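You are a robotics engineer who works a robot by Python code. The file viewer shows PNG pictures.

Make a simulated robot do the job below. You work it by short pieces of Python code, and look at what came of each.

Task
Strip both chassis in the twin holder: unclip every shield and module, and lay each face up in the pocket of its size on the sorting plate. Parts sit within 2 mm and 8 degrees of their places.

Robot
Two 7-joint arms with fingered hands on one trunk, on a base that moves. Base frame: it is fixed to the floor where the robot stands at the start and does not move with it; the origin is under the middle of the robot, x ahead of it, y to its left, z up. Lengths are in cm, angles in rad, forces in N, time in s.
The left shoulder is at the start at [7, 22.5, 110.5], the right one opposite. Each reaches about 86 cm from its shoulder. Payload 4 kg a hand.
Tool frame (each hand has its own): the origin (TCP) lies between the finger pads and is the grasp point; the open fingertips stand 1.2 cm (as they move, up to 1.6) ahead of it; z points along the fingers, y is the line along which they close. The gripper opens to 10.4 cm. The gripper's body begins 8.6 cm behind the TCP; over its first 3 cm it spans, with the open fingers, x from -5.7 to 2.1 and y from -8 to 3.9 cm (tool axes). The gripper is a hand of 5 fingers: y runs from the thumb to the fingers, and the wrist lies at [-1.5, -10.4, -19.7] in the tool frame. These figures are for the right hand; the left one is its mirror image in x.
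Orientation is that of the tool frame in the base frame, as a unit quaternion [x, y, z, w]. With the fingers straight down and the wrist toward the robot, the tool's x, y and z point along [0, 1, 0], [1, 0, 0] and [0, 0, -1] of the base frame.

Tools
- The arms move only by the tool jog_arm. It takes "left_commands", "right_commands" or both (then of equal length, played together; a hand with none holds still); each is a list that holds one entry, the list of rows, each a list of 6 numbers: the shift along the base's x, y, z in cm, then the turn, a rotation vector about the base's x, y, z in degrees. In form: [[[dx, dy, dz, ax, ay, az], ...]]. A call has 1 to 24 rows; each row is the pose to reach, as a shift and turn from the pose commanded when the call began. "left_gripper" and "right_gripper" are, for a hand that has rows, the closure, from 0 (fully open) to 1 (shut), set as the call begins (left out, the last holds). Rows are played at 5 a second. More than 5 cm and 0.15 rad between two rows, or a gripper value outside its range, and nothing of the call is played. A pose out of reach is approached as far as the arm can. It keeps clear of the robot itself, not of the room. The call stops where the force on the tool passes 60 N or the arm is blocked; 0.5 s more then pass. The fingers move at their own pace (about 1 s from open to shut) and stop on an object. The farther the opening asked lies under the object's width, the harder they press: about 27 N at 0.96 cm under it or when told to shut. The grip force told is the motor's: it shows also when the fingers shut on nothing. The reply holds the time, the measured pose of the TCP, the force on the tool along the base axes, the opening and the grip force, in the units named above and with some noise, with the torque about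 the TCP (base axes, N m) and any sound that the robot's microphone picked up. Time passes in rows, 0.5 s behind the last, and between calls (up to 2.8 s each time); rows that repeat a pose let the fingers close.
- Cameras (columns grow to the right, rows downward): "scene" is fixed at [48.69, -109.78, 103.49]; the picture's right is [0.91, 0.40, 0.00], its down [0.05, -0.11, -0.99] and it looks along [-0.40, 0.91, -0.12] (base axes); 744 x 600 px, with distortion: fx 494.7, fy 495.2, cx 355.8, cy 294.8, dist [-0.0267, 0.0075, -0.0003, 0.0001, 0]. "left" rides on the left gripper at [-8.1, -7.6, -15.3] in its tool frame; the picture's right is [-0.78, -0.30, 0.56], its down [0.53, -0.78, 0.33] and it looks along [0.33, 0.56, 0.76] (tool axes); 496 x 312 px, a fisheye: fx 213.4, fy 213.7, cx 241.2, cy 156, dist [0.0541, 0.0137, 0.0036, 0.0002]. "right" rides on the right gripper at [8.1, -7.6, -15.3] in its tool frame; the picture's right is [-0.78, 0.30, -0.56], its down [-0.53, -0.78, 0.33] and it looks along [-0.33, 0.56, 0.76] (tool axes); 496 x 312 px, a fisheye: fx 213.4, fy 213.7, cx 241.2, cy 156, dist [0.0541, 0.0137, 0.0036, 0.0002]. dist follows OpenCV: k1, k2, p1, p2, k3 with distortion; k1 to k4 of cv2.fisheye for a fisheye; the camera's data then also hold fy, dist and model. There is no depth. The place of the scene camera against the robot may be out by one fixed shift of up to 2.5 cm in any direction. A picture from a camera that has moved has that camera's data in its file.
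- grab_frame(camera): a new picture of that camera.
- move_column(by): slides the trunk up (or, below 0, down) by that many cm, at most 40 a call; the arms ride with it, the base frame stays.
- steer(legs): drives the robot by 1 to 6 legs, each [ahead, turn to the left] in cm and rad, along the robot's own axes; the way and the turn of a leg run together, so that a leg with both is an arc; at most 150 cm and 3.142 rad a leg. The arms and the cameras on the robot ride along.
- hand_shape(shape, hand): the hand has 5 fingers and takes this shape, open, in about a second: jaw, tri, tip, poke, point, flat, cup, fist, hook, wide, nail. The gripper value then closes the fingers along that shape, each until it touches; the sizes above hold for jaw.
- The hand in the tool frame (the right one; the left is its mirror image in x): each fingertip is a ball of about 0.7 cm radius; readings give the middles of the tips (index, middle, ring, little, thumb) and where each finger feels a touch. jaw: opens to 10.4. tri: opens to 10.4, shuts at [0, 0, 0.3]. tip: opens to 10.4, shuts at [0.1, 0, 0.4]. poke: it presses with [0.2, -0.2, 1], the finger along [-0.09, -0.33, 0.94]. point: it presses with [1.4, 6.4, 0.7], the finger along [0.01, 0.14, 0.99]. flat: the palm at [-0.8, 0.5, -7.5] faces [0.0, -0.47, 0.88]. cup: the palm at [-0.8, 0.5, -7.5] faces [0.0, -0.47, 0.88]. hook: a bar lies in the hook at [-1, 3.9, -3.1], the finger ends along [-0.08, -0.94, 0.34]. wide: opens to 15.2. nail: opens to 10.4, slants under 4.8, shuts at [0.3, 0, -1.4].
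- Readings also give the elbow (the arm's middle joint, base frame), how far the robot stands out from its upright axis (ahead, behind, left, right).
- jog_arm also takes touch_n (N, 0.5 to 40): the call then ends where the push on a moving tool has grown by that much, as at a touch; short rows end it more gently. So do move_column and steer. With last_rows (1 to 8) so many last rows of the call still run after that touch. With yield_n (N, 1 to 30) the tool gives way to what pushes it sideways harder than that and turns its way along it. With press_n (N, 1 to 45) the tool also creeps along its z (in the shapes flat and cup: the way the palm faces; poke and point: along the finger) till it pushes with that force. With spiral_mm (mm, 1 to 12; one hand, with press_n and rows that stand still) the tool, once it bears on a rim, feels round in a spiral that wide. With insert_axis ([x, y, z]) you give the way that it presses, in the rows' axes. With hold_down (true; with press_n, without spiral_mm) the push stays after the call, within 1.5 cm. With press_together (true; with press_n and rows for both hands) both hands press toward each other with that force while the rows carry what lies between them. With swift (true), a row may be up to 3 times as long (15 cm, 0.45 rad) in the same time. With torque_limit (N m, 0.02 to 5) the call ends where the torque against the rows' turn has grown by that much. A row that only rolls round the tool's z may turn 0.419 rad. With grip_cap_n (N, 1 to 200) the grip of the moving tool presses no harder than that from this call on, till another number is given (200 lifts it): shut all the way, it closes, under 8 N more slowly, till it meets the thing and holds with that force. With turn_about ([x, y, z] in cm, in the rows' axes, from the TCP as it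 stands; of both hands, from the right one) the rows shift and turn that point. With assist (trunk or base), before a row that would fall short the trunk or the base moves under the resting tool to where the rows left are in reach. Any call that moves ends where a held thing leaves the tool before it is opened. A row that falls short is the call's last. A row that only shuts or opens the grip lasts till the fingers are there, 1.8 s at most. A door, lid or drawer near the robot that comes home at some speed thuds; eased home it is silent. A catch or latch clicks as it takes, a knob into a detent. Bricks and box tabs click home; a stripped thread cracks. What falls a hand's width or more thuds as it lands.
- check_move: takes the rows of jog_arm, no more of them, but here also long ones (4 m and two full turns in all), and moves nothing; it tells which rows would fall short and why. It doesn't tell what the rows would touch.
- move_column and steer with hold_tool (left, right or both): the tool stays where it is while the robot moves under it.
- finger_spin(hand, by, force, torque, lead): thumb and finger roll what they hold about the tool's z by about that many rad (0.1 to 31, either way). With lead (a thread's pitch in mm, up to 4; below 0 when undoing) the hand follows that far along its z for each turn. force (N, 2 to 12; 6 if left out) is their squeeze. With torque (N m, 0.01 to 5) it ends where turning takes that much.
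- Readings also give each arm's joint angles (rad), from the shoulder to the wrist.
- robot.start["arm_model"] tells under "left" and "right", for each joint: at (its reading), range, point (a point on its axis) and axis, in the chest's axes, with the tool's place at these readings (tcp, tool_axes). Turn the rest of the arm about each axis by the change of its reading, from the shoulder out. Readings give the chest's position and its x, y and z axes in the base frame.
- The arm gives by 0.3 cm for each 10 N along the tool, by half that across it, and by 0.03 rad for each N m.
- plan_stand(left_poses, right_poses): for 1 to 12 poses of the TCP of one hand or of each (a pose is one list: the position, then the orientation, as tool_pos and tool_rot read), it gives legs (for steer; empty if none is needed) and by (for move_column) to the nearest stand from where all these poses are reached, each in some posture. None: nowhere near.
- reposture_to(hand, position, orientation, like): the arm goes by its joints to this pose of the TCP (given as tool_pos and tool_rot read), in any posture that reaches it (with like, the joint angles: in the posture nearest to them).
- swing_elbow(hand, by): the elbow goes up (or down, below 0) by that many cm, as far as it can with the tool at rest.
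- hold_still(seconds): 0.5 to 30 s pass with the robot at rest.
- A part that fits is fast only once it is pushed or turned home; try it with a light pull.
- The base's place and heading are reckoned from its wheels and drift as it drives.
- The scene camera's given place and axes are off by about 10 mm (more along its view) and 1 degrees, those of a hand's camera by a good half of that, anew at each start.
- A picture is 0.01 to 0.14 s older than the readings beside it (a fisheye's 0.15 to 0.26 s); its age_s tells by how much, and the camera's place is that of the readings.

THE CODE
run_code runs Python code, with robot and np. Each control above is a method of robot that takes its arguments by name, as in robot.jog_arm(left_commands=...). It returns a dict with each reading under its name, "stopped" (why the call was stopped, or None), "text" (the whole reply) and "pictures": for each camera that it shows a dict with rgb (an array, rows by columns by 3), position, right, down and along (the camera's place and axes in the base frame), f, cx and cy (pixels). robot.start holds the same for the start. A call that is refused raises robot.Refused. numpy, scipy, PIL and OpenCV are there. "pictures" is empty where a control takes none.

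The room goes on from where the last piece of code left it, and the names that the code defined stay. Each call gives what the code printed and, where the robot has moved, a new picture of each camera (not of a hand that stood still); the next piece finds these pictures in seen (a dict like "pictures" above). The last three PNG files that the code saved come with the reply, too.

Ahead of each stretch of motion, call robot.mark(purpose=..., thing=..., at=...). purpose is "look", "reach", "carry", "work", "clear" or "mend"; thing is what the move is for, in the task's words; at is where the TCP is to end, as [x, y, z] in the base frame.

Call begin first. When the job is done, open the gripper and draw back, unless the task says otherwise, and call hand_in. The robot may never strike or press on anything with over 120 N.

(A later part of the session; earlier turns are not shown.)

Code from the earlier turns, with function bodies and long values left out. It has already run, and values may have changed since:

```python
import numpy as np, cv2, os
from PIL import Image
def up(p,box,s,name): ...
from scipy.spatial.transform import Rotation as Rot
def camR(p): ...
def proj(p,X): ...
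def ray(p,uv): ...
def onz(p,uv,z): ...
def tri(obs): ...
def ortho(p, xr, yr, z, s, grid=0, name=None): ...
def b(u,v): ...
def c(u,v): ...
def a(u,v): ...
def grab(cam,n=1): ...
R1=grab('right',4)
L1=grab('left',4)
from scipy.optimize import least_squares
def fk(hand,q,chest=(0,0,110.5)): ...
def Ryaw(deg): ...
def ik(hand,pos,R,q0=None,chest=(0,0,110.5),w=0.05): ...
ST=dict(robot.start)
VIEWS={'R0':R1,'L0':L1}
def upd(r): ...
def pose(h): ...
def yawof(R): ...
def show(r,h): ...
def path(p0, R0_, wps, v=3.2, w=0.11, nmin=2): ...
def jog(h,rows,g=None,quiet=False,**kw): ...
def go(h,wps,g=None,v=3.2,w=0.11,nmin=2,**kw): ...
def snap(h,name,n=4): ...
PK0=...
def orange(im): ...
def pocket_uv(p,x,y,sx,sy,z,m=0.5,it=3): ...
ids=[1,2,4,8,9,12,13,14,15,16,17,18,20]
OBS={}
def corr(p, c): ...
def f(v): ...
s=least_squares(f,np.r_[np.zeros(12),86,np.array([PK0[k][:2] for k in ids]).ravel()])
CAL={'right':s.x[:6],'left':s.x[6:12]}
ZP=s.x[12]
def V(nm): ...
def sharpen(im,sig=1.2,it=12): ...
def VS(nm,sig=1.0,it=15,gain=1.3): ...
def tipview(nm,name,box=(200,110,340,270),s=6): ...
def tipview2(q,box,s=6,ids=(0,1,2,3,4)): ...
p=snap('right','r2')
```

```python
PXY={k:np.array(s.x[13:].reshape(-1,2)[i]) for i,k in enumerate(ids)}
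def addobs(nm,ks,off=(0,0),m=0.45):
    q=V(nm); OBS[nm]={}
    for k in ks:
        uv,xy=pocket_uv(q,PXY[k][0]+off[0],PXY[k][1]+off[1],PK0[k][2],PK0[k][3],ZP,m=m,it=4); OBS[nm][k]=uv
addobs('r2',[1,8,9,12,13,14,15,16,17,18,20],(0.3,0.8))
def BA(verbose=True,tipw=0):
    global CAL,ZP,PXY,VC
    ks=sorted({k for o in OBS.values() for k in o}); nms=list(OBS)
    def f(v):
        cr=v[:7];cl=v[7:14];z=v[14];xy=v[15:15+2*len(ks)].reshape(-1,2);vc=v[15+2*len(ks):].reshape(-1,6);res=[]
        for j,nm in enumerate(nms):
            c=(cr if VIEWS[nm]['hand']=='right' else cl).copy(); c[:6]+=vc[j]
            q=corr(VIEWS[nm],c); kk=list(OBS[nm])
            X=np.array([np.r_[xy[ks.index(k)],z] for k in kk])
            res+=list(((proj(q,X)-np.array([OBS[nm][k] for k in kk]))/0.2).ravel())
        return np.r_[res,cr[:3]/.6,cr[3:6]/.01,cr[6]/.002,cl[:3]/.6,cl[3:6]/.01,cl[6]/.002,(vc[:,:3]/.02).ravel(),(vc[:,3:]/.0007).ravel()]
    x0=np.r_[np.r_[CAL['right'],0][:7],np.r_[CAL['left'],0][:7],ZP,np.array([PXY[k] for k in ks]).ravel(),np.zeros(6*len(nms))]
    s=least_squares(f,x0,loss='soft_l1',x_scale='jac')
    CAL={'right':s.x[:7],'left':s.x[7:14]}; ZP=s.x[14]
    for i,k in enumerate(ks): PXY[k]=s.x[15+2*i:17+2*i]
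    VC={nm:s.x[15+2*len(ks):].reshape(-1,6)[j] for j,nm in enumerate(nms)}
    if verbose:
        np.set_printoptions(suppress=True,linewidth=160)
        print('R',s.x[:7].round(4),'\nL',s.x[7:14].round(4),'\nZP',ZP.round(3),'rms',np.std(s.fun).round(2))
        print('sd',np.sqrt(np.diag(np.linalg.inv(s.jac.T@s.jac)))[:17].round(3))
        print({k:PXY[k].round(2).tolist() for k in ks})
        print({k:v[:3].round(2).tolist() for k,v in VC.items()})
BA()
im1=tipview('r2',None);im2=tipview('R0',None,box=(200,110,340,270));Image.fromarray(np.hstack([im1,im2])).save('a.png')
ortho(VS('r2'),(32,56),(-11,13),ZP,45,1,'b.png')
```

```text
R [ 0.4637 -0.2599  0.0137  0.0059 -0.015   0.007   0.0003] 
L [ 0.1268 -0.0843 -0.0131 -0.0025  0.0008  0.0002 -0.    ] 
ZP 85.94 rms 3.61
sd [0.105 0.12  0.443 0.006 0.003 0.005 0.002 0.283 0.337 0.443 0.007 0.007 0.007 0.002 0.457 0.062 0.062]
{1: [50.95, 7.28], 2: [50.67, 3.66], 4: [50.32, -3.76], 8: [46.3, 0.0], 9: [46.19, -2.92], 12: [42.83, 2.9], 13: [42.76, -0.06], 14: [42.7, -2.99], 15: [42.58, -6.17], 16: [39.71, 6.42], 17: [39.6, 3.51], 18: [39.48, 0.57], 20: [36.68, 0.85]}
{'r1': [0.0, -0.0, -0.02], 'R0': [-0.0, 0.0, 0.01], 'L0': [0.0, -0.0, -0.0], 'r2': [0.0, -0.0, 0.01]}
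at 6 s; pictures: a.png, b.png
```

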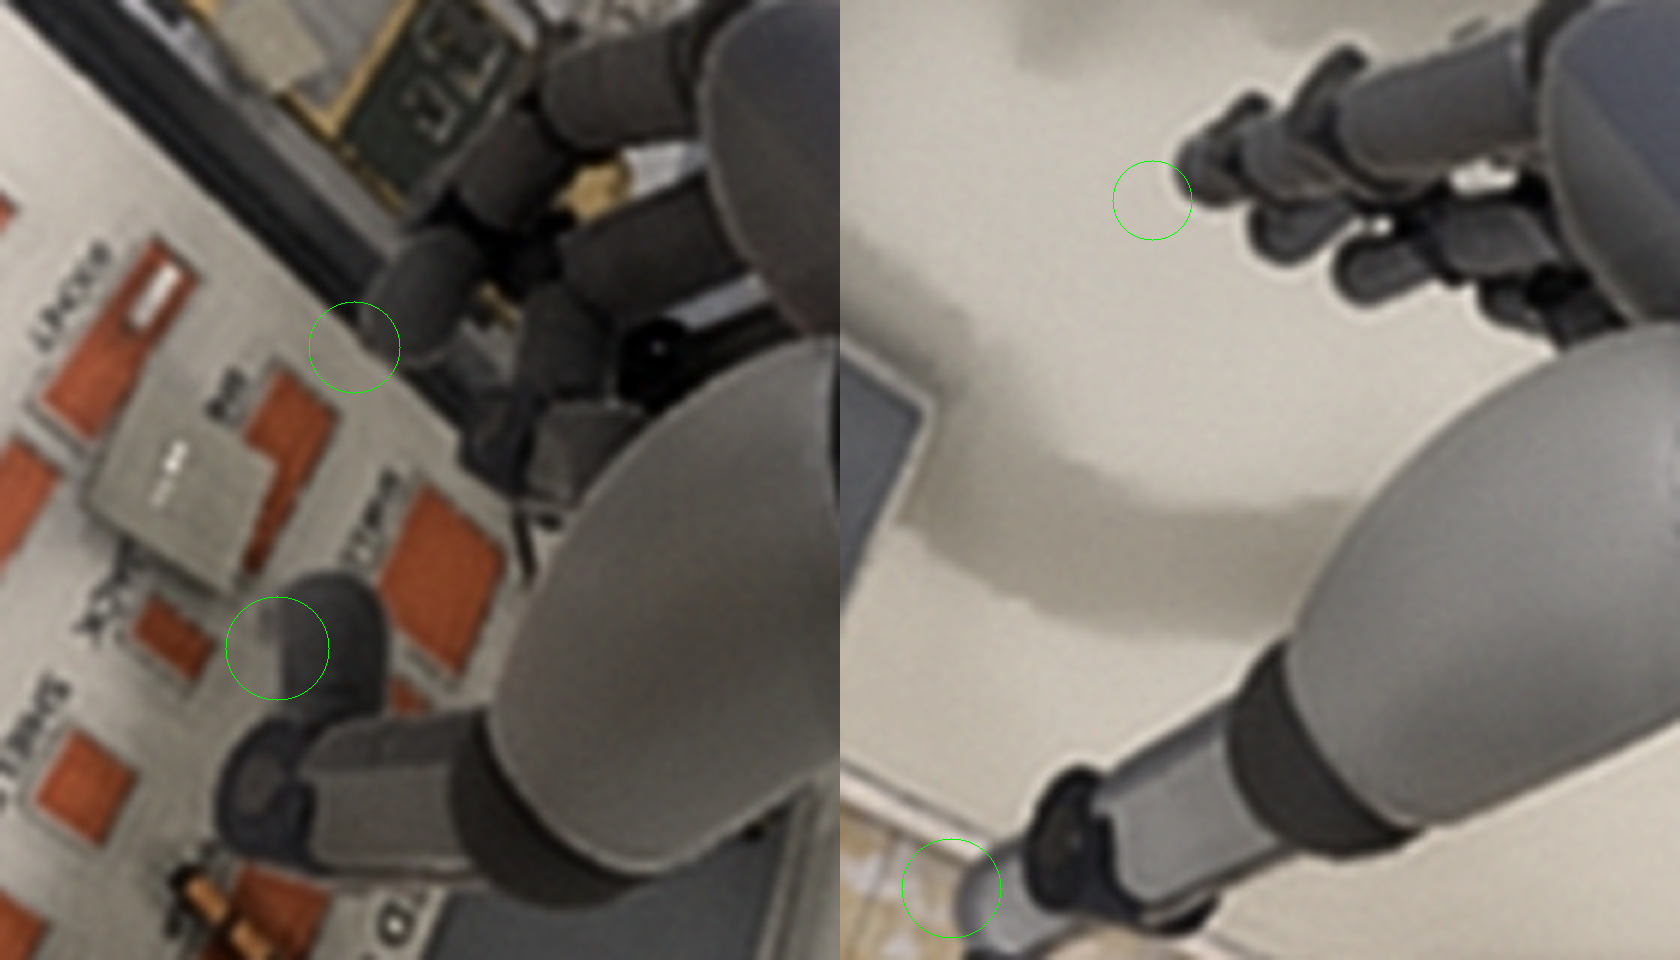

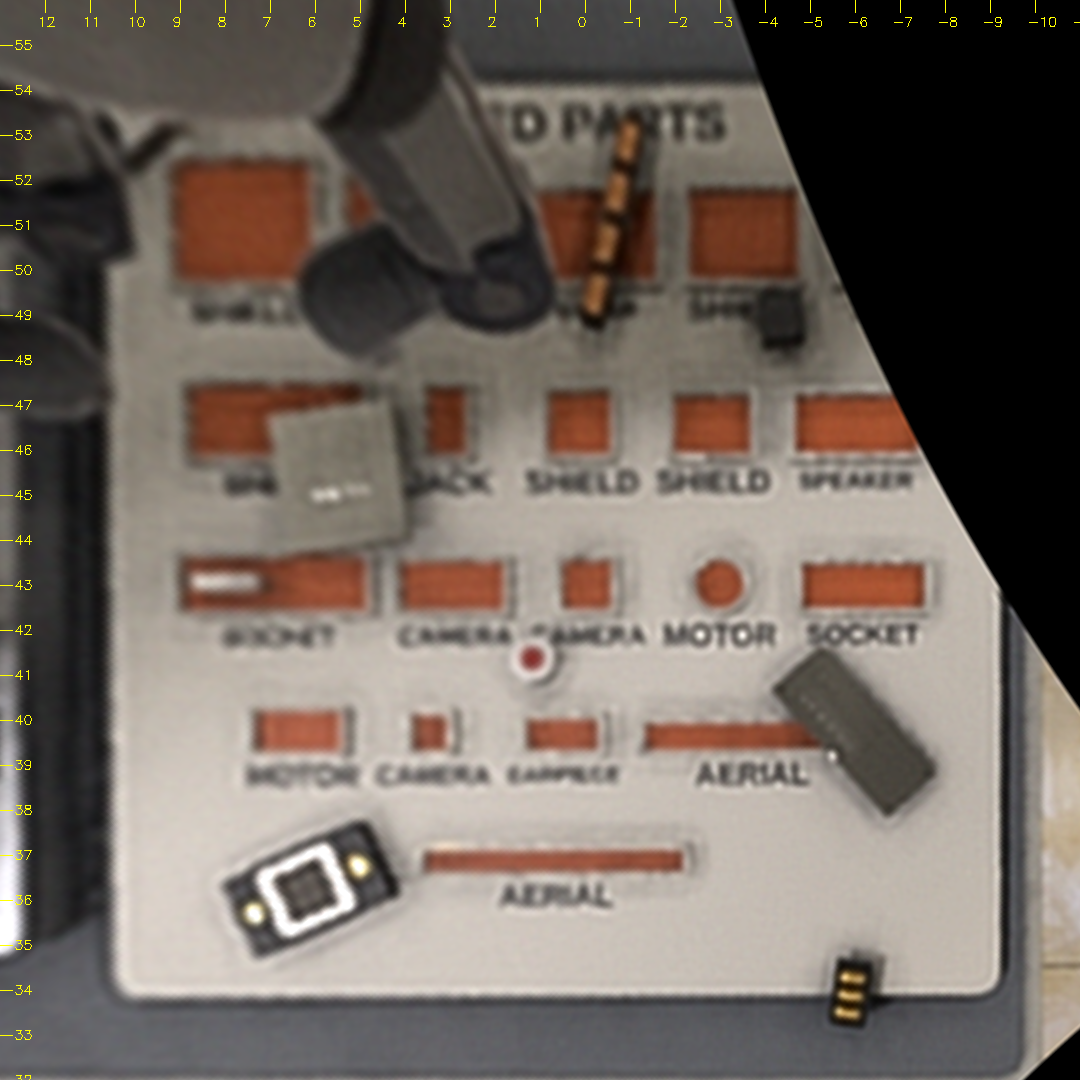

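```python
def BA(verbose=True,showres=False):
    global CAL,ZP,PXY,VC
    ks=sorted({k for o in OBS.values() for k in o}); nms=list(OBS); W={}
    def f(v,out=None):
        cr=v[:7];cl=v[7:14];z=v[14];xy=v[15:15+2*len(ks)].reshape(-1,2);vc=v[15+2*len(ks):].reshape(-1,6);res=[]
        for j,nm in enumerate(nms):
            c=(cr if VIEWS[nm]['hand']=='right' else cl).copy(); c[:6]+=vc[j]
            q=corr(VIEWS[nm],c); kk=list(OBS[nm])
            X=np.array([np.r_[xy[ks.index(k)],z] for k in kk])
            e=proj(q,X)-np.array([OBS[nm][k] for k in kk])
            if out is not None: out[nm]=e
            res+=list((e/0.2*W.get(nm,1)).ravel())
        return np.r_[res,cr[:3]/.6,cr[3:6]/.01,cr[6]/.002,cl[:3]/.6,cl[3:6]/.01,cl[6]/.002,(vc[:,:3]/.02).ravel(),(vc[:,3:]/.0007).ravel()]
    x0=np.r_[np.r_[CAL['right'],0][:7],np.r_[CAL['left'],0][:7],ZP,np.array([PXY[k] for k in ks]).ravel(),np.zeros(6*len(nms))]
    for it in range(3):
        s=least_squares(f,x0,method='lm'); x0=s.x; E={}; f(x0,E)
        W={nm:(1/np.sqrt(1+(np.linalg.norm(e,axis=1)/0.4)**2))[:,None] for nm,e in E.items()}
    CAL={'right':s.x[:7],'left':s.x[7:14]}; ZP=s.x[14]
    for i,k in enumerate(ks): PXY[k]=s.x[15+2*i:17+2*i]
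    VC={nm:s.x[15+2*len(ks):].reshape(-1,6)[j] for j,nm in enumerate(nms)}
    if verbose:
        np.set_printoptions(suppress=True,linewidth=160)
        print('R',s.x[:7].round(4),'\nL',s.x[7:14].round(4),'\nZP',ZP.round(3),'rms px',{nm:np.sqrt(np.mean(e**2)).round(2).item() for nm,e in E.items()})
        print('sd',np.sqrt(np.diag(np.linalg.inv(s.jac.T@s.jac)))[:17].round(3))
        print({k:PXY[k].round(2).tolist() for k in ks})
        print({k:v[:3].round(2).tolist() for k,v in VC.items()})
    if showres:
        for nm in nms: print(nm,{k:e.round(1).tolist() for k,e in zip(OBS[nm],E[nm])})
BA(showres=True)
```

```text
R [ 0.3442 -0.2048  0.0322 -0.0006 -0.0105  0.0071  0.0005] 
L [ 0.0284 -0.0405 -0.0317  0.0025  0.0049  0.0035  0.0001] 
ZP 85.959 rms px {'r1': 0.29, 'R0': 0.22, 'L0': 0.08, 'r2': 0.85}
sd [0.12  0.118 0.444 0.006 0.004 0.004 0.002 0.295 0.341 0.444 0.006 0.007 0.007 0.002 0.467 0.061 0.065]
{1: [51.08, 7.4], 2: [50.81, 3.77], 4: [50.5, -3.62], 8: [46.47, 0.14], 9: [46.39, -2.79], 12: [42.97, 2.98], 13: [42.94, 0.03], 14: [42.91, -2.89], 15: [42.88, -6.06], 16: [39.85, 6.46], 17: [39.74, 3.55], 18: [39.65, 0.61], 20: [36.86, 0.86]}
{'r1': [0.01, 0.0, -0.01], 'R0': [-0.01, -0.0, 0.01], 'L0': [0.0, -0.0, -0.0], 'r2': [0.0, -0.0, 0.01]}
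r1 {1: [-0.3, -0.2], 2: [-0.0, -0.1], 4: [0.1, -0.1], 8: [-0.2, -0.1], 9: [-0.2, -0.2], 12: [-0.3, 0.1], 13: [0.0, -0.1], 14: [0.2, -0.3], 15: [0.6, -0.8], 16: [-0.2, 0.3], 17: [-0.1, 0.3], 18: [0.2, 0.2], 20: [0.3, 0.4]}
R0 {1: [-0.2, 0.2], 2: [-0.1, 0.2], 4: [-0.2, 0.1], 8: [-0.2, -0.0], 9: [-0.1, -0.2], 12: [-0.0, 0.2], 13: [-0.0, -0.1], 14: [0.1, -0.2], 15: [0.2, -0.7], 16: [0.1, 0.1], 17: [0.1, 0.1], 18: [0.3, 0.0], 20: [0.5, 0.1]}
L0 {1: [0.0, -0.0], 2: [0.1, -0.1], 4: [0.1, 0.0], 8: [-0.1, 0.1], 9: [-0.1, -0.0], 12: [0.0, 0.1], 13: [-0.0, 0.1], 14: [-0.1, -0.1], 16: [0.0, -0.0], 17: [0.1, 0.1], 18: [0.1, -0.0]}
r2 {1: [-0.1, 2.6], 8: [-0.4, 0.6], 9: [-1.2, 0.3], 12: [0.2, 0.4], 13: [-0.1, -0.0], 14: [-0.6, -0.5], 15: [-0.7, -0.5], 16: [1.5, 0.7], 17: [0.8, 0.2], 18: [0.4, -0.4], 20: [1.0, -0.8]}
at 6 s; pictures: none, as the robot has not moved
```

```python
old=VIEWS['r2']; oo=dict(OBS['r2'])
r=robot.grab_frame(camera='right'); print(r['taken'],{k:v for k,v in r['pictures']['right'].items() if k!='rgb'})
print({k:v for k,v in old.items() if k not in('rgb',)})
p=snap('right','r2',6)
addobs('r2',[1,8,9,12,13,14,15,16,17,18,20],(0.0,0.1))
print({k:(OBS['r2'][k]-oo[k]).round(2) for k in oo})
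BA(showres=True)
```

```text
{'position': array([ 38.83,  -4.69, 104.32]), 'right': array([0.7114, 0.4281, 0.5573]), 'down': array([ 0.6634, -0.6708, -0.3315]), 'along': array([ 0.232 ,  0.6056, -0.7613]), 'f': 213.4, 'cx': 241.2, 'cy': 156.0, 'fy': 213.7, 'dist': array([0.0541, 0.0137, 0.0036, 0.0002]), 'model': 'fisheye', 'age_s': 0.205}
{'position': array([ 38.83,  -4.69, 104.32]), 'right': array([0.7114, 0.4281, 0.5573]), 'down': array([ 0.6634, -0.6708, -0.3315]), 'along': array([ 0.232 ,  0.6056, -0.7613]), 'f': 213.4, 'cx': 241.2, 'cy': 156.0, 'fy': 213.7, 'dist': array([0.0541, 0.0137, 0.0036, 0.0002]), 'model': 'fisheye', 'age_s': 0.205, 't': None, 'tool': (array([45.57,  4.34, 89.1 ]), array([[-0.98415503, -0.17729682,  0.00217013],
       [-0.17730082,  0.98415503, -0.00181411],
       [-0.00181411, -0.00217013, -0.999996  ]])), 'tips': array([[ 0.17,  2.38, -1.23],
       [-0.9 , -0.36, -4.68],
       [-2.54, -0.72, -5.49],
       [-3.74, -0.8 , -6.24],
       [ 0.1 , -2.54, -1.51]]), 'hand': 'right', 'w': 3.3, 'q': [1.388, 0.428, -1.391, 1.709, 1.737, -1.129, -0.545]}
{1: array([-0.01, -0.02]), 8: array([0.01, 0.01]), 9: array([-0.  ,  0.02]), 12: array([ 0.  , -0.01]), 13: array([-0.01, -0.01]), 14: array([-0.01, -0.  ]), 15: array([-0.02,  0.01]), 16: array([-0.  , -0.01]), 17: array([-0.04, -0.03]), 18: array([-0.,  0.]), 20: array([-0.07,  0.08])}
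R [ 0.343  -0.204   0.032  -0.0006 -0.0105  0.0071  0.0005] 
L [ 0.0273 -0.0409 -0.0316  0.0025  0.0049  0.0035  0.0001] 
ZP 85.963 rms px {'r1': 0.29, 'R0': 0.22, 'L0': 0.08, 'r2': 0.86}
sd [0.121 0.118 0.445 0.006 0.004 0.004 0.002 0.295 0.341 0.445 0.006 0.007 0.007 0.002 0.467 0.061 0.065]
{1: [51.08, 7.4], 2: [50.81, 3.77], 4: [50.5, -3.62], 8: [46.47, 0.14], 9: [46.39, -2.79], 12: [42.97, 2.98], 13: [42.94, 0.03], 14: [42.91, -2.89], 15: [42.88, -6.06], 16: [39.85, 6.46], 17: [39.74, 3.55], 18: [39.65, 0.61], 20: [36.86, 0.86]}
{'r1': [0.01, 0.0, -0.01], 'R0': [-0.01, -0.0, 0.01], 'L0': [0.0, -0.0, -0.0], 'r2': [0.0, -0.0, 0.01]}
r1 {1: [-0.3, -0.2], 2: [-0.0, -0.1], 4: [0.1, -0.1], 8: [-0.2, -0.1], 9: [-0.2, -0.2], 12: [-0.3, 0.1], 13: [0.0, -0.1], 14: [0.2, -0.2], 15: [0.6, -0.8], 16: [-0.2, 0.3], 17: [-0.1, 0.3], 18: [0.2, 0.2], 20: [0.4, 0.4]}
R0 {1: [-0.2, 0.2], 2: [-0.1, 0.2], 4: [-0.2, 0.1], 8: [-0.2, -0.0], 9: [-0.1, -0.2], 12: [-0.0, 0.2], 13: [-0.0, -0.1], 14: [0.1, -0.2], 15: [0.2, -0.7], 16: [0.1, 0.1], 17: [0.1, 0.1], 18: [0.3, 0.0], 20: [0.5, 0.1]}
L0 {1: [0.0, -0.0], 2: [0.1, -0.1], 4: [0.1, 0.0], 8: [-0.1, 0.1], 9: [-0.1, -0.0], 12: [0.0, 0.1], 13: [-0.0, 0.1], 14: [-0.1, -0.1], 16: [0.0, -0.0], 17: [0.1, 0.1], 18: [0.1, -0.0]}
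r2 {1: [-0.1, 2.7], 8: [-0.5, 0.6], 9: [-1.1, 0.3], 12: [0.2, 0.4], 13: [-0.1, -0.0], 14: [-0.6, -0.5], 15: [-0.7, -0.5], 16: [1.5, 0.7], 17: [0.8, 0.2], 18: [0.4, -0.4], 20: [1.0, -0.9]}
at 6 s; pictures: none, as the robot has not moved
```

```python
r=upd(robot.hold_still(seconds=0.5)); show(r,'right')
p=snap('right','r2',6); print(p['position'],p['right'],p['along'])
addobs('r2',[1,8,9,12,13,14,15,16,17,18,20],(0.0,0.1))
print({k:(OBS['r2'][k]-oo[k]).round(2) for k in oo})
BA(showres=True)
```

```text
t 6.9 stop: None pos [45.57  4.32 89.1 ] yaw 100.1 zax [ 0.002 -0.002 -1.   ] F [0.3, 0.8, 0.1] w 3.3 gf 0.0 tips [0.17, 2.38, -1.23] [0.1, -2.54, -1.51]
    {'left_mean force': [-0.18, -0.24, -0.04], 'right_mean force': [-0.24, -0.02, 0.05]}
[ 38.81  -4.68 104.33] [0.7128 0.4264 0.5569] [ 0.2333  0.6047 -0.7616]
{1: array([0.91, 1.68]), 8: array([-0.39, -0.04]), 9: array([-1.21, -0.19]), 12: array([ 0.84, -0.68]), 13: array([ 0.05, -1.13]), 14: array([-0.96, -1.78]), 15: array([-2.03, -2.05]), 16: array([ 2.09, -0.95]), 17: array([ 1.35, -1.52]), 18: array([ 0.59, -2.07]), 20: array([ 0.92, -2.48])}
R [ 0.338  -0.1025 -0.0354  0.0055 -0.0105  0.0064  0.0001] 
L [-0.0617  0.0696  0.0355 -0.0022  0.001  -0.0014  0.0001] 
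ZP 86.311 rms px {'r1': 0.18, 'R0': 0.12, 'L0': 0.03, 'r2': 0.09}
sd [0.091 0.103 0.442 0.005 0.003 0.004 0.002 0.272 0.329 0.442 0.006 0.006 0.006 0.002 0.453 0.053 0.054]
{1: [50.97, 7.3], 2: [50.67, 3.72], 4: [50.32, -3.62], 8: [46.35, 0.09], 9: [46.24, -2.81], 12: [42.92, 2.96], 13: [42.85, 0.04], 14: [42.76, -2.85], 15: [42.65, -6.0], 16: [39.83, 6.45], 17: [39.71, 3.56], 18: [39.59, 0.66], 20: [36.82, 0.92]}
{'r1': [-0.0, -0.0, -0.03], 'R0': [0.0, 0.0, 0.01], 'L0': [-0.0, 0.0, 0.0], 'r2': [0.0, -0.0, 0.02]}
r1 {1: [-0.0, -0.5], 2: [0.0, -0.2], 4: [0.3, -0.1], 8: [0.1, 0.0], 9: [0.1, -0.0], 12: [-0.1, -0.1], 13: [0.1, -0.0], 14: [0.1, 0.0], 15: [0.3, 0.0], 16: [-0.3, 0.1], 17: [-0.2, 0.1], 18: [-0.1, 0.1], 20: [0.1, 0.3]}
R0 {1: [-0.0, 0.1], 2: [-0.1, 0.2], 4: [-0.3, 0.1], 8: [-0.1, 0.1], 9: [-0.0, -0.0], 12: [0.1, 0.0], 13: [-0.0, -0.1], 14: [-0.1, -0.0], 15: [-0.1, -0.2], 16: [0.1, -0.0], 17: [0.1, -0.1], 18: [0.1, -0.1], 20: [0.3, -0.1]}
L0 {1: [-0.0, -0.0], 2: [0.0, -0.0], 4: [0.0, 0.0], 8: [-0.0, 0.0], 9: [-0.0, -0.1], 12: [-0.0, -0.0], 13: [-0.0, 0.0], 14: [0.0, -0.0], 16: [0.0, -0.0], 17: [0.0, 0.0], 18: [-0.0, 0.0]}
r2 {1: [-0.2, 0.1], 8: [0.1, -0.0], 9: [-0.0, -0.1], 12: [-0.1, 0.0], 13: [-0.0, -0.0], 14: [0.0, -0.0], 15: [-0.0, -0.1], 16: [-0.0, 0.2], 17: [-0.0, 0.2], 18: [0.0, 0.0], 20: [0.2, -0.1]}
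at 7 s; pictures: scene
```

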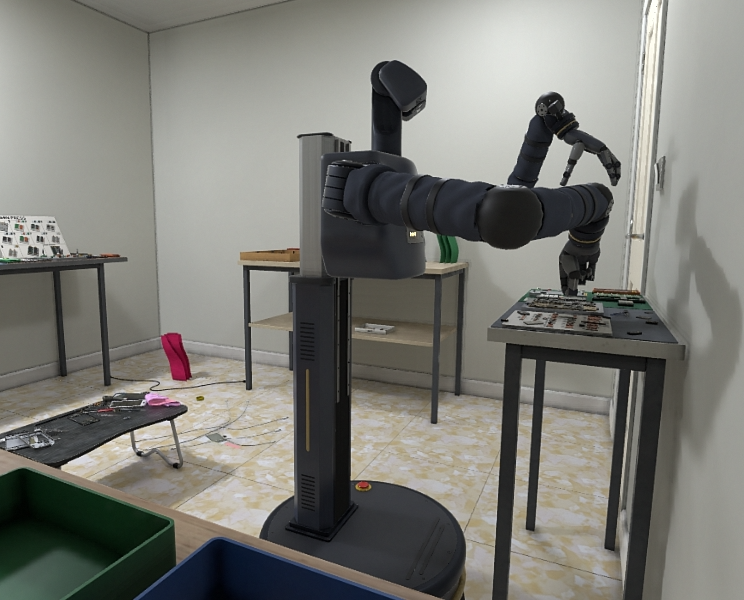

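```python
import inspect
VSIG={'r1':(0.15,0.003)}
def BA(verbose=True,showres=False):
    global CAL,ZP,PXY,VC
    ks=sorted({k for o in OBS.values() for k in o}); nms=list(OBS); W={}
    sg=np.array([[VSIG.get(n,(.02,.0007))[0]]*3+[VSIG.get(n,(.02,.0007))[1]]*3 for n in nms])
    def f(v,out=None):
        cr=v[:7];cl=v[7:14];z=v[14];xy=v[15:15+2*len(ks)].reshape(-1,2);vc=v[15+2*len(ks):].reshape(-1,6);res=[]
        for j,nm in enumerate(nms):
            c=(cr if VIEWS[nm]['hand']=='right' else cl).copy(); c[:6]+=vc[j]
            q=corr(VIEWS[nm],c); kk=list(OBS[nm])
            X=np.array([np.r_[xy[ks.index(k)],z] for k in kk])
            e=proj(q,X)-np.array([OBS[nm][k] for k in kk])
            if out is not None: out[nm]=e
            res+=list((e/0.15*W.get(nm,1)).ravel())
        return np.r_[res,cr[:2]/.6,(cr[2]-CZ[0])/CZ[1],cr[3:6]/.01,cr[6]/.001,cl[:3]/.6,cl[3:6]/.01,cl[6]/.001,(vc/sg).ravel()]
    x0=np.r_[CAL['right'],CAL['left'],ZP,np.array([PXY[k] for k in ks]).ravel(),np.zeros(6*len(nms))]
    for it in range(3):
        s=least_squares(f,x0,method='lm'); x0=s.x; E={}; f(x0,E)
        W={nm:(1/np.sqrt(1+(np.linalg.norm(e,axis=1)/0.4)**2))[:,None] for nm,e in E.items()}
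    CAL={'right':s.x[:7],'left':s.x[7:14]}; ZP=s.x[14]
    for i,k in enumerate(ks): PXY[k]=s.x[15+2*i:17+2*i]
    VC={nm:s.x[15+2*len(ks):].reshape(-1,6)[j] for j,nm in enumerate(nms)}
    if verbose:
        print('R',s.x[:7].round(4),'\nL',s.x[7:14].round(4),'\nZP',ZP.round(3),'rms px',{nm:np.sqrt(np.mean(e**2)).round(2).item() for nm,e in E.items()})
        print('sd',np.sqrt(np.diag(np.linalg.inv(s.jac.T@s.jac)))[:17].round(3))
        print({k:PXY[k].round(2).tolist() for k in ks})
        print({k:v[:3].round(2).tolist() for k,v in VC.items()})
CZ=(0,0.01)
BA()
def V(nm):
    p=VIEWS[nm]; c=CAL[p['hand']].copy()
    if nm in VC: c[:6]+=VC[nm]
    return corr(p,c)
def tile(nm,x,y,z,half=2.5,s=80,gain=1.3,rect=None):
    im=ortho(VS(nm,gain=gain),(x-half,x+half),(y-half,y+half),z,s,1)
    cv2.putText(im,'%s z%.2f'%(nm,z),(int(half*s)-50,int(2*half*s)-8),0,0.45,(0,255,255),1)
    for rc in (rect or []):
        cx,cy,L,Wd,a=rc; u=np.array([np.cos(np.radians(a)),np.sin(np.radians(a))]); v=np.array([-u[1],u[0]])
        pts=[np.array([cx,cy])+i*L/2*u+j*Wd/2*v for i,j in((1,1),(1,-1),(-1,-1),(-1,1))]
        cv2.polylines(im,[np.array([[(y+half-q[1])*s*16,(x+half-q[0])*s*16] for q in pts]).astype(np.int32)],True,(0,255,0),1,cv2.LINE_AA,4)
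    return im
def sheet(ims,name,n=3):
    ims=list(ims)
    while len(ims)%n: ims.append(np.zeros_like(ims[0]))
    Image.fromarray(np.vstack([np.hstack(ims[i:i+n]) for i in range(0,len(ims),n)])).save(name)
sheet([tile(n,45.5,5,ZP+0.3) for n in('r1','r2')]+[tile('r2',43,7,ZP+.1)]+[tile(n,40,-5.8,ZP+0.3) for n in('r1','r2')]+[tile('r1',43,7,ZP+.1)],'a.png')
```

```text
R [ 0.3093 -0.0698  0.      0.0046 -0.0077  0.0067  0.0001] 
L [ 0.0523  0.0076 -0.1339 -0.001   0.0025 -0.0006  0.    ] 
ZP 86.221 rms px {'r1': 0.06, 'R0': 0.06, 'L0': 0.03, 'r2': 0.07}
sd [0.089 0.114 0.01  0.005 0.003 0.005 0.001 0.239 0.309 0.191 0.006 0.006 0.006 0.001 0.082 0.082 0.075]
{1: [50.99, 7.39], 2: [50.71, 3.79], 4: [50.37, -3.58], 8: [46.36, 0.14], 9: [46.26, -2.77], 12: [42.91, 3.01], 13: [42.84, 0.08], 14: [42.77, -2.82], 15: [42.65, -5.99], 16: [39.81, 6.51], 17: [39.69, 3.61], 18: [39.57, 0.7], 20: [36.79, 0.95]}
{'r1': [0.09, -0.06, -0.27], 'R0': [-0.0, 0.0, 0.0], 'L0': [0.0, 0.0, -0.0], 'r2': [0.0, -0.0, 0.0]}
at 7 s; pictures: a.png
```

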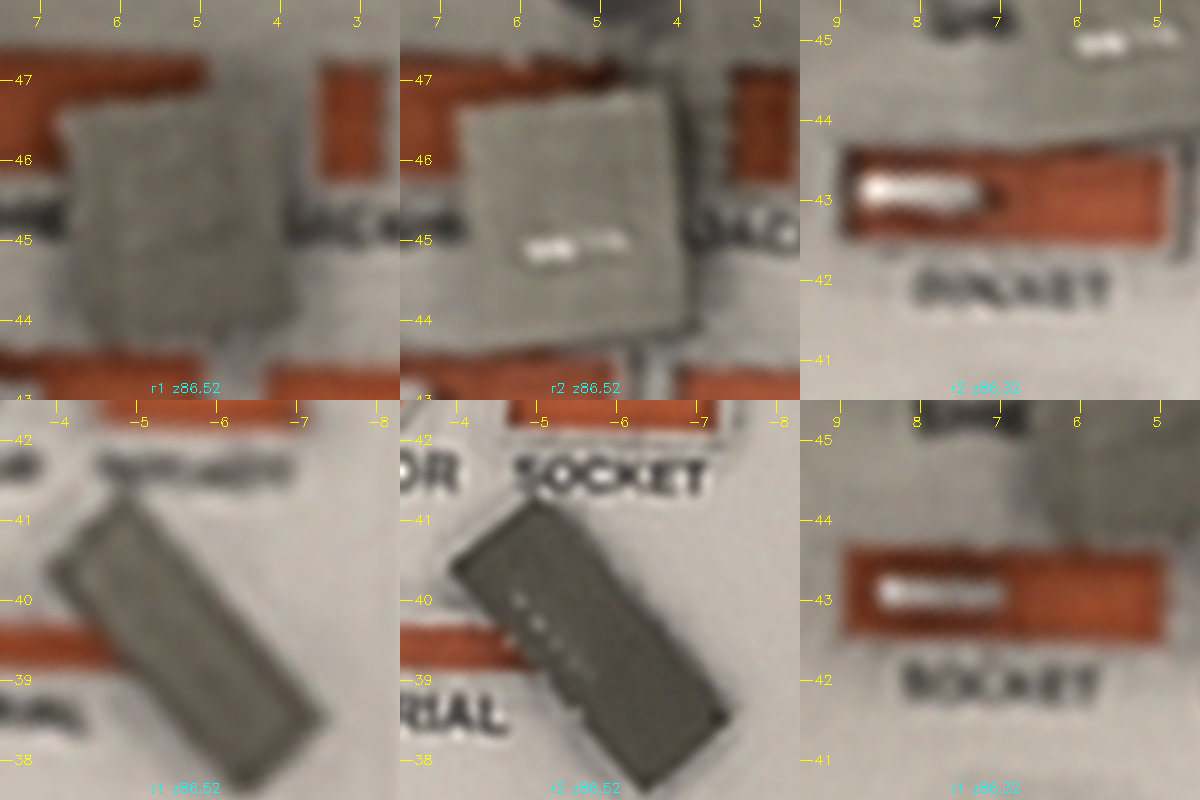

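```python
def path(p0,R0_,wps,v=3.2,w=0.115,nmin=2,settle=1):
    Ps=[np.array(p0,float)]+[np.array(x[0],float) for x in wps]; Rs=[R0_]+[x[1] for x in wps]
    rv=[Rot.from_matrix(Rs[i+1]@Rs[i].T).as_rotvec() for i in range(len(wps))]
    L=np.array([max(np.linalg.norm(Ps[i+1]-Ps[i])/(wps[i][2] if len(wps[i])>2 else v),np.linalg.norm(rv[i])/w,1e-3) for i in range(len(wps))])
    cum=np.r_[0,np.cumsum(L)]; n=int(max(nmin,np.ceil(cum[-1])+(1 if cum[-1]>1.5 else 0)))
    n=min(n,24-settle); rows=[]
    wt=np.ones(n)
    if n>=3: wt[0]=0.6; wt[-1]=0.4
    elif n==2: wt[-1]=0.5
    ss=np.cumsum(wt)/wt.sum()*cum[-1]
    for s in ss:
        i=max(min(np.searchsorted(cum,s-1e-9)-1,len(L)-1),0); f=(s-cum[i])/L[i]
        p=Ps[i]+(Ps[i+1]-Ps[i])*f; R=Rot.from_rotvec(rv[i]*f).as_matrix()@Rs[i]
        rows.append([float(x) for x in np.r_[p-Ps[0],np.degrees(Rot.from_matrix(R@R0_.T).as_rotvec())]])
    return rows+[rows[-1]]*settle
def go(h,wps,g=None,v=3.2,w=0.135,nmin=2,settle=1,**kw):
    p,R=pose(h); return jog(h,path(p,R,wps,v,w,nmin,settle),g,**kw)
def tcp_for(h,xy,z,yaw,off=(0.15,-0.08)):
    R=Ryaw(yaw); o=np.array([off[0]*(1 if h=='right' else -1),off[1],0]); p=np.r_[xy,z]-R@o; return p,R
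def toolview(nm,z,half=3.0,s=70,gain=1.5,cen=None,tips=True):
    q=VIEWS[nm]; pp,R=q['tool']; c=pp[:2] if cen is None else cen
    im=tile(nm,c[0],c[1],z,half,s,gain)
    if tips:
        for i in (0,4):
            X=pp+R@q['tips'][i]; cv2.drawMarker(im,(int((c[1]+half-X[1])*s),int((c[0]+half-X[0])*s)),(0,255,0),cv2.MARKER_CROSS,14,1)
    return im
def raw(nm,box=(205,125,325,245),s=5,gain=1.5):
    q=VS(nm,gain=gain); x0,y0,x1,y1=box
    if VIEWS[nm]['hand']=='left': x0,x1=483-x1,483-x0
    return cv2.resize(q['rgb'][y0:y1,x0:x1],None,fx=s,fy=s,interpolation=cv2.INTER_CUBIC)
tp,tR=tcp_for('right',(45.26,5.27),86.6,96.9)
robot.mark(purpose='reach',thing='large shield',at=[float(x) for x in tp])
r=go('right',[(tp,tR)],v=1.2); print(tp)
snap('right','r3')
sheet([toolview('r3',ZP+.3,3.0,100),raw('r3')],'a.png',2)
```

```text
t 7.9 stop: None pos [45.31  5.29 86.57] yaw 97.2 zax [ 0.    -0.004 -1.   ] F [0.8, -0.5, 0.3] w 3.3 gf 0.1 tips [0.17, 2.38, -1.23] [0.1, -2.54, -1.51]
    {"right joints allow a turn about the tool's z of": [3.142, -2.618]}
[45.39930265  5.36744111 86.6       ]
at 8 s; pictures: scene, right, a.png
```

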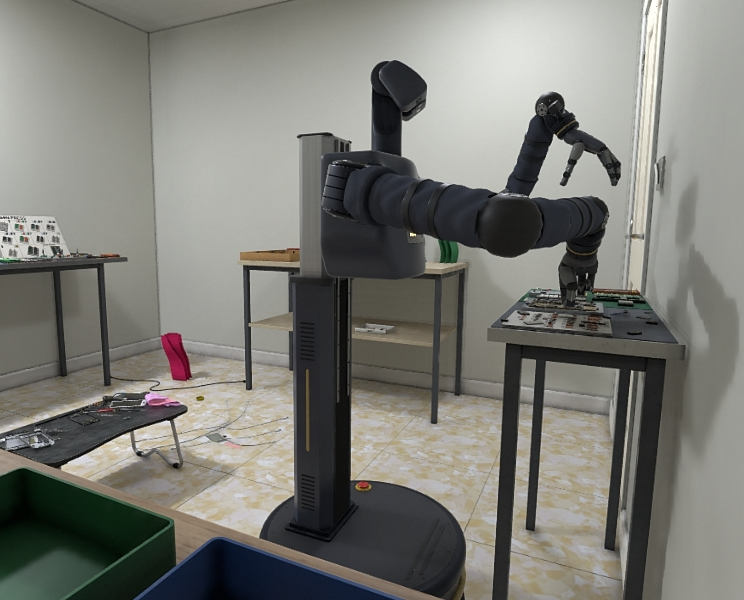

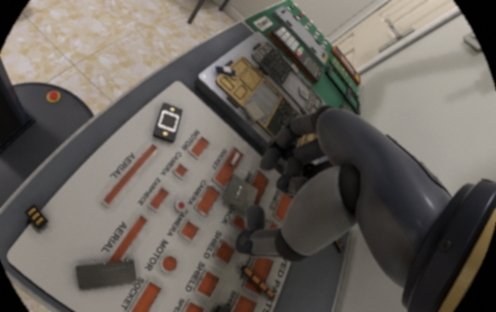

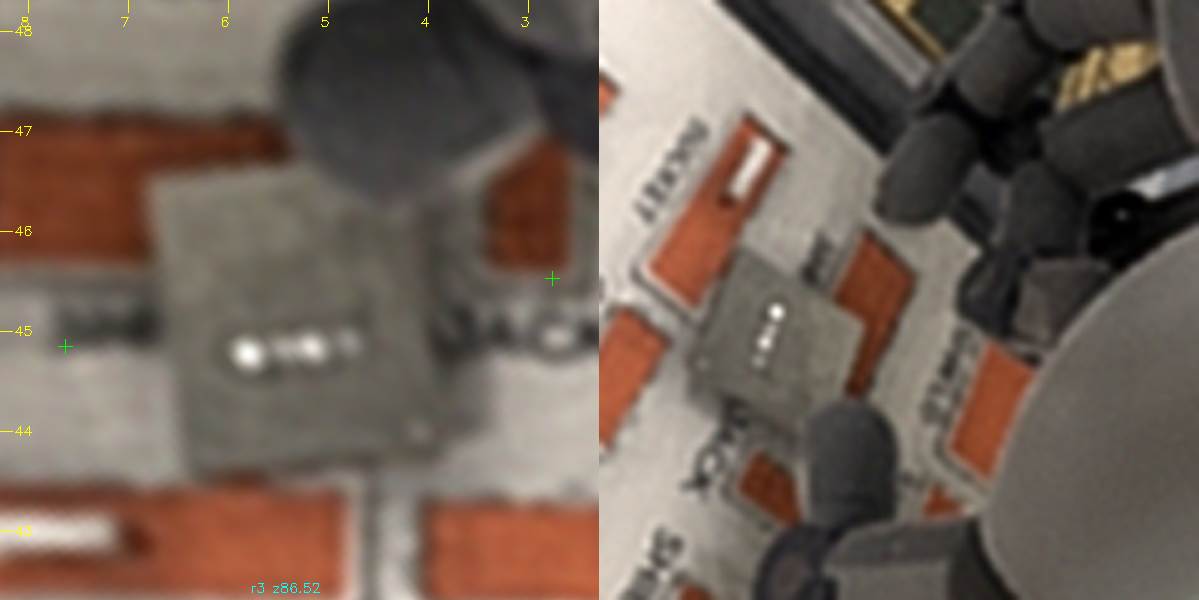

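```python
addobs('r3',[12,13,14,15,16,17,18,20,8,9])
r=jog('right',[[0.08,0.07,0,0,0,0]]*7,press_n=3); print(r['text'])
snap('right','r4')
sheet([toolview('r4',ZP+.3,3.0,100),raw('r4')],'a.png',2)
```

```text
t 9.6 stop: None pos [45.5   5.52 85.58] yaw 97.2 zax [ 0.    -0.002 -1.   ] F [0.4, 0.0, -0.6] w 3.3 gf 0.1 tips [0.17, 2.38, -1.23] [0.1, -2.54, -1.51]
    {'left_mean force': [-0.25, -0.04, 0.08], 'right_mean force': [-0.08, 0.04, -0.1], "right joints allow a turn about the tool's z of": [3.142, -2.618]}
time_s: 9.6
left_tool_pos: [48.18, 31.31, 115.96]
left_tool_rot: [0.706, 0.708, -0.001, 0.0]
left_wrist_force: [0.1, -0.9, 0.3]
left_mean force: [-0.25, -0.04, 0.08]
left_ft_torque: [0.0, -0.05, 0.03]
left_gripper_width: 10.36
left_gripper_force: 0.0
left_shape: jaw
left_fingertips: [[-0.6, 5.78, 0.25], [1.11, 5.86, 0.37], [2.82, 6.03, -0.01], [4.31, 5.69, -1.91], [0.02, -5.96, 0.16]]
left_joint angles: [1.536, 0.963, -0.62, 1.873, 1.299, -2.009, 0.668]
left_elbow: [26.66, 48.77, 111.39]
right_tool_pos: [45.5, 5.52, 85.58]
right_tool_rot: [-0.063, 0.998, -0.001, 0.0]
right_wrist_force: [0.4, 0.0, -0.6]
right_mean force: [-0.08, 0.04, -0.1]
right_ft_torque: [0.0, -0.01, 0.0]
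right_gripper_width: 3.3
right_gripper_force: 0.1
right_shape: nail
right_fingertips: [[0.17, 2.38, -1.23], [-0.9, -0.36, -4.68], [-2.54, -0.72, -5.49], [-3.74, -0.8, -6.24], [0.1, -2.54, -1.51]]
right_joint angles: [1.337, 0.407, -1.429, 1.703, 1.649, -1.063, -0.489]
right_elbow: [37.26, -33.99, 103.76]
right joints allow a turn about the tool's z of: [3.142, -2.618]
trunk travel left (down, up): [-60.0, 34.0]
robot x, y, heading: [-0.08, 0.05, -0.001]
stands out: [55.9, 27.0, 57.0, 40.2]
chest position: [-0.02, 0.02, 110.56]
chest axes: [[1.0, 0.0, -0.0001], [0.0, 1.0, -0.0001], [0.0001, 0.0001, 1.0]]
at 10 s; pictures: scene, right, a.png
```

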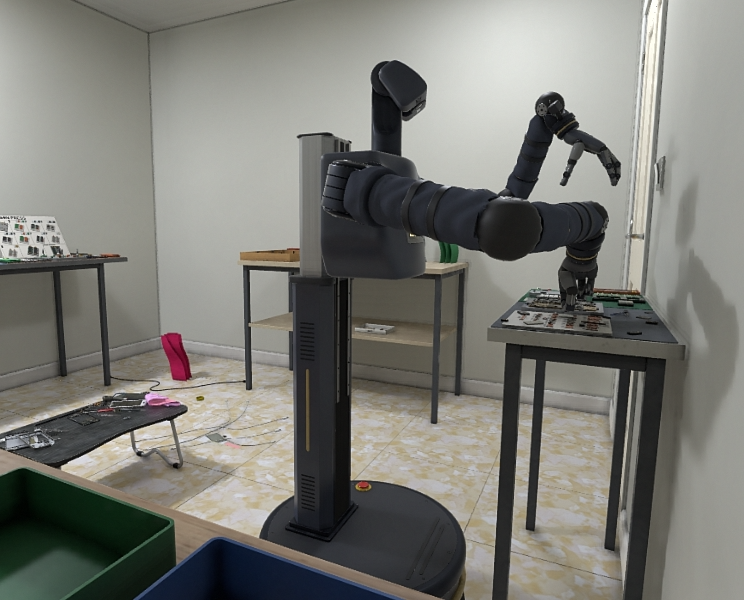

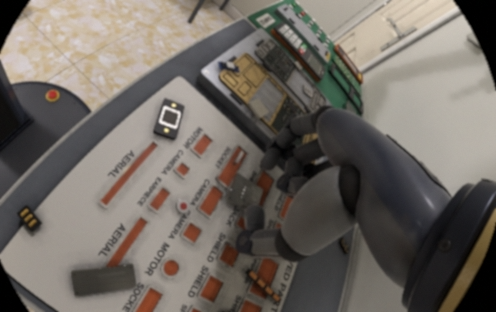

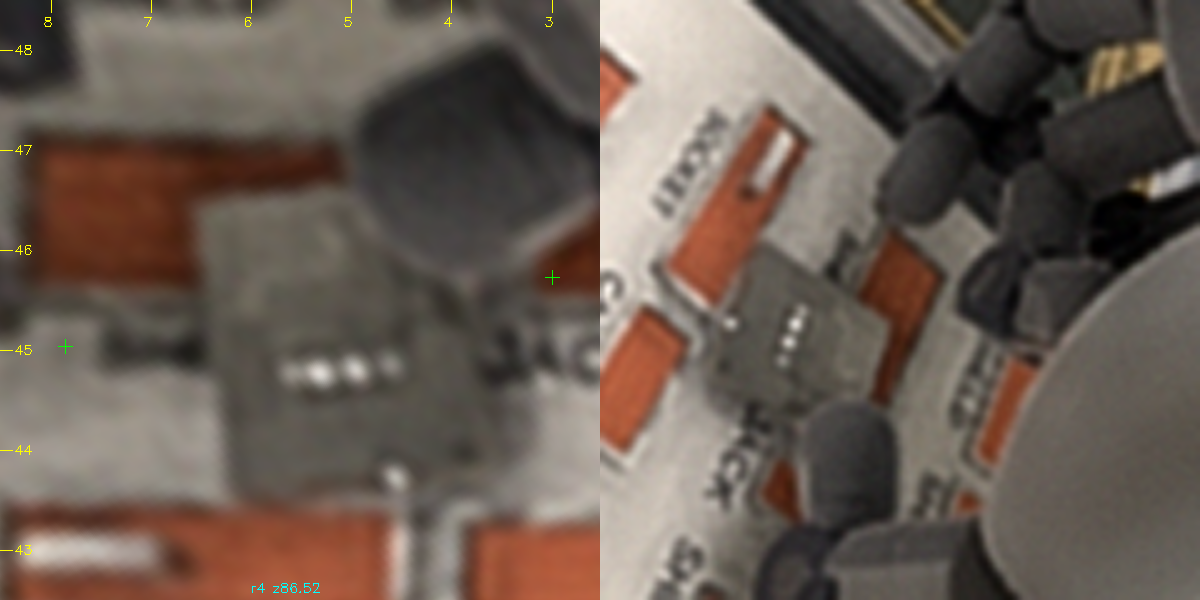

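```python
r=jog('right',[[-0.08,-0.12,0,0,0,0]]*7,press_n=3); print({k:v for k,v in r.items() if 'touch' in k})
snap('right','r4')
sheet([toolview('r4',ZP+.3,3.0,100),raw('r4')],'a.png',2)
```

```text
t 11.3 stop: None pos [45.44  5.31 84.75] yaw 97.2 zax [ 0.    -0.004 -1.   ] F [-0.7, 0.1, -0.5] w 3.3 gf 0.0 tips [0.17, 2.38, -1.23] [0.1, -2.54, -1.51]
    {'left_mean force': [0.13, -0.27, 0.17], 'right_mean force': [-0.02, -0.08, 0.1], "right joints allow a turn about the tool's z of": [3.142, -2.618]}
{}
at 11 s; pictures: scene, right, a.png
```

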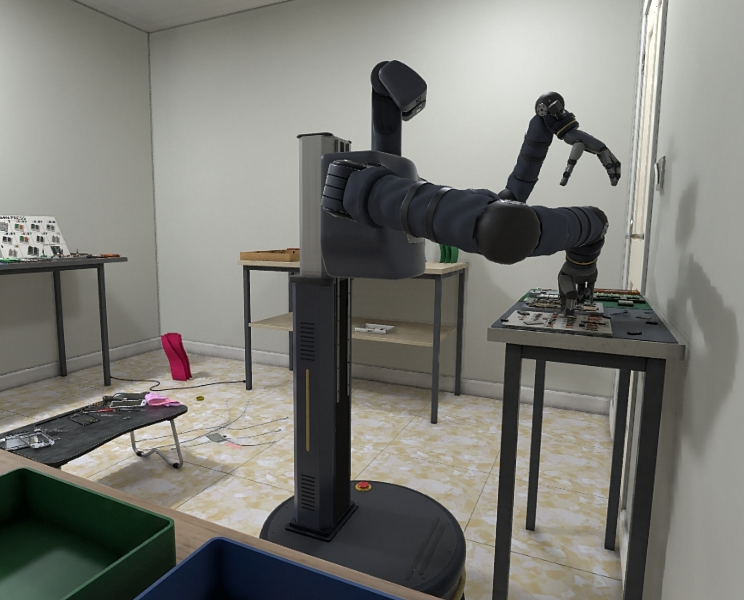

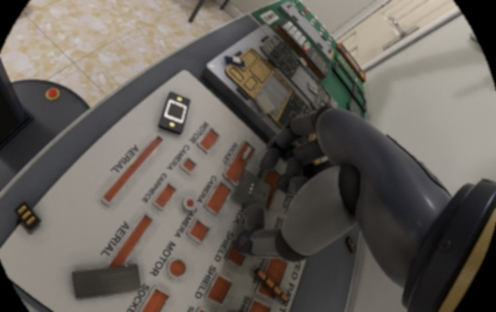

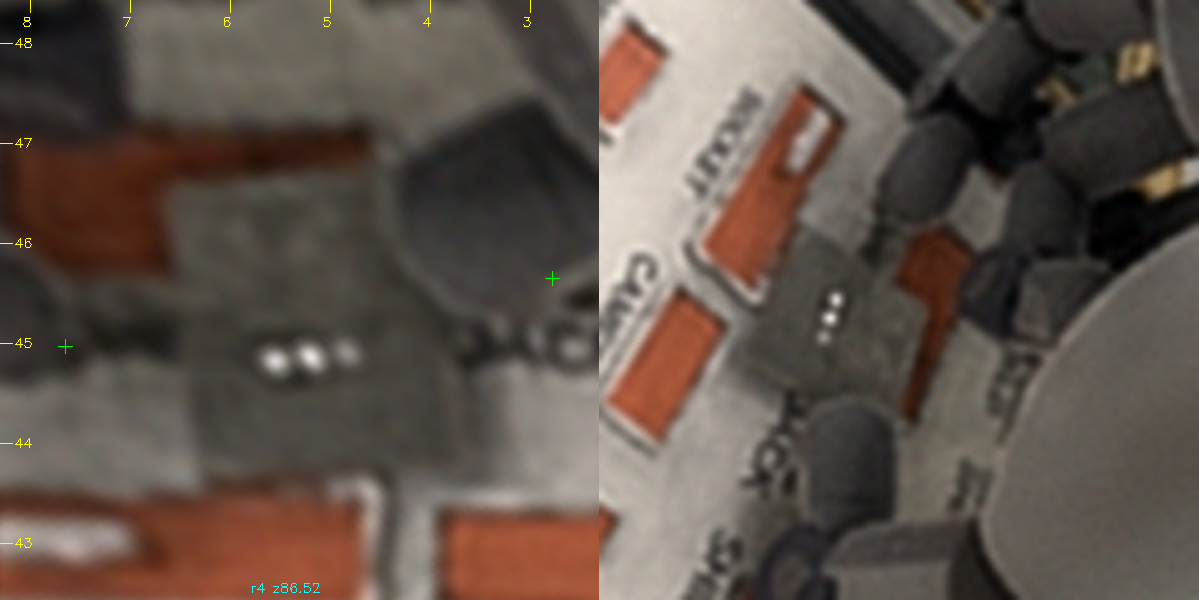

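```python
r=jog('right',[[0,0,0,0,0,0]]*6,press_n=3); print({k:v for k,v in r.items() if 'touch' in k})
snap('right','r4')
sheet([toolview('r4',ZP+.3,3.0,100),raw('r4')],'a.png',2)
```

```text
t 12.7 stop: None pos [45.33  5.27 84.15] yaw 97.2 zax [ 0.    -0.004 -1.   ] F [0.2, -0.4, 1.8] w 3.31 gf 0.0 tips [0.17, 2.38, -1.23] [0.1, -2.54, -1.51]
    {'left_mean force': [0.16, 0.35, 0.01], 'right_mean force': [0.21, -0.15, 0.19], 'right_touch': [None, None, None, None, [0.05, -2.36, -0.78]], "right joints allow a turn about the tool's z of": [3.142, -2.618]}
{'right_touch': [None, None, None, None, [0.05, -2.36, -0.78]]}
at 13 s; pictures: scene, right, a.png
```

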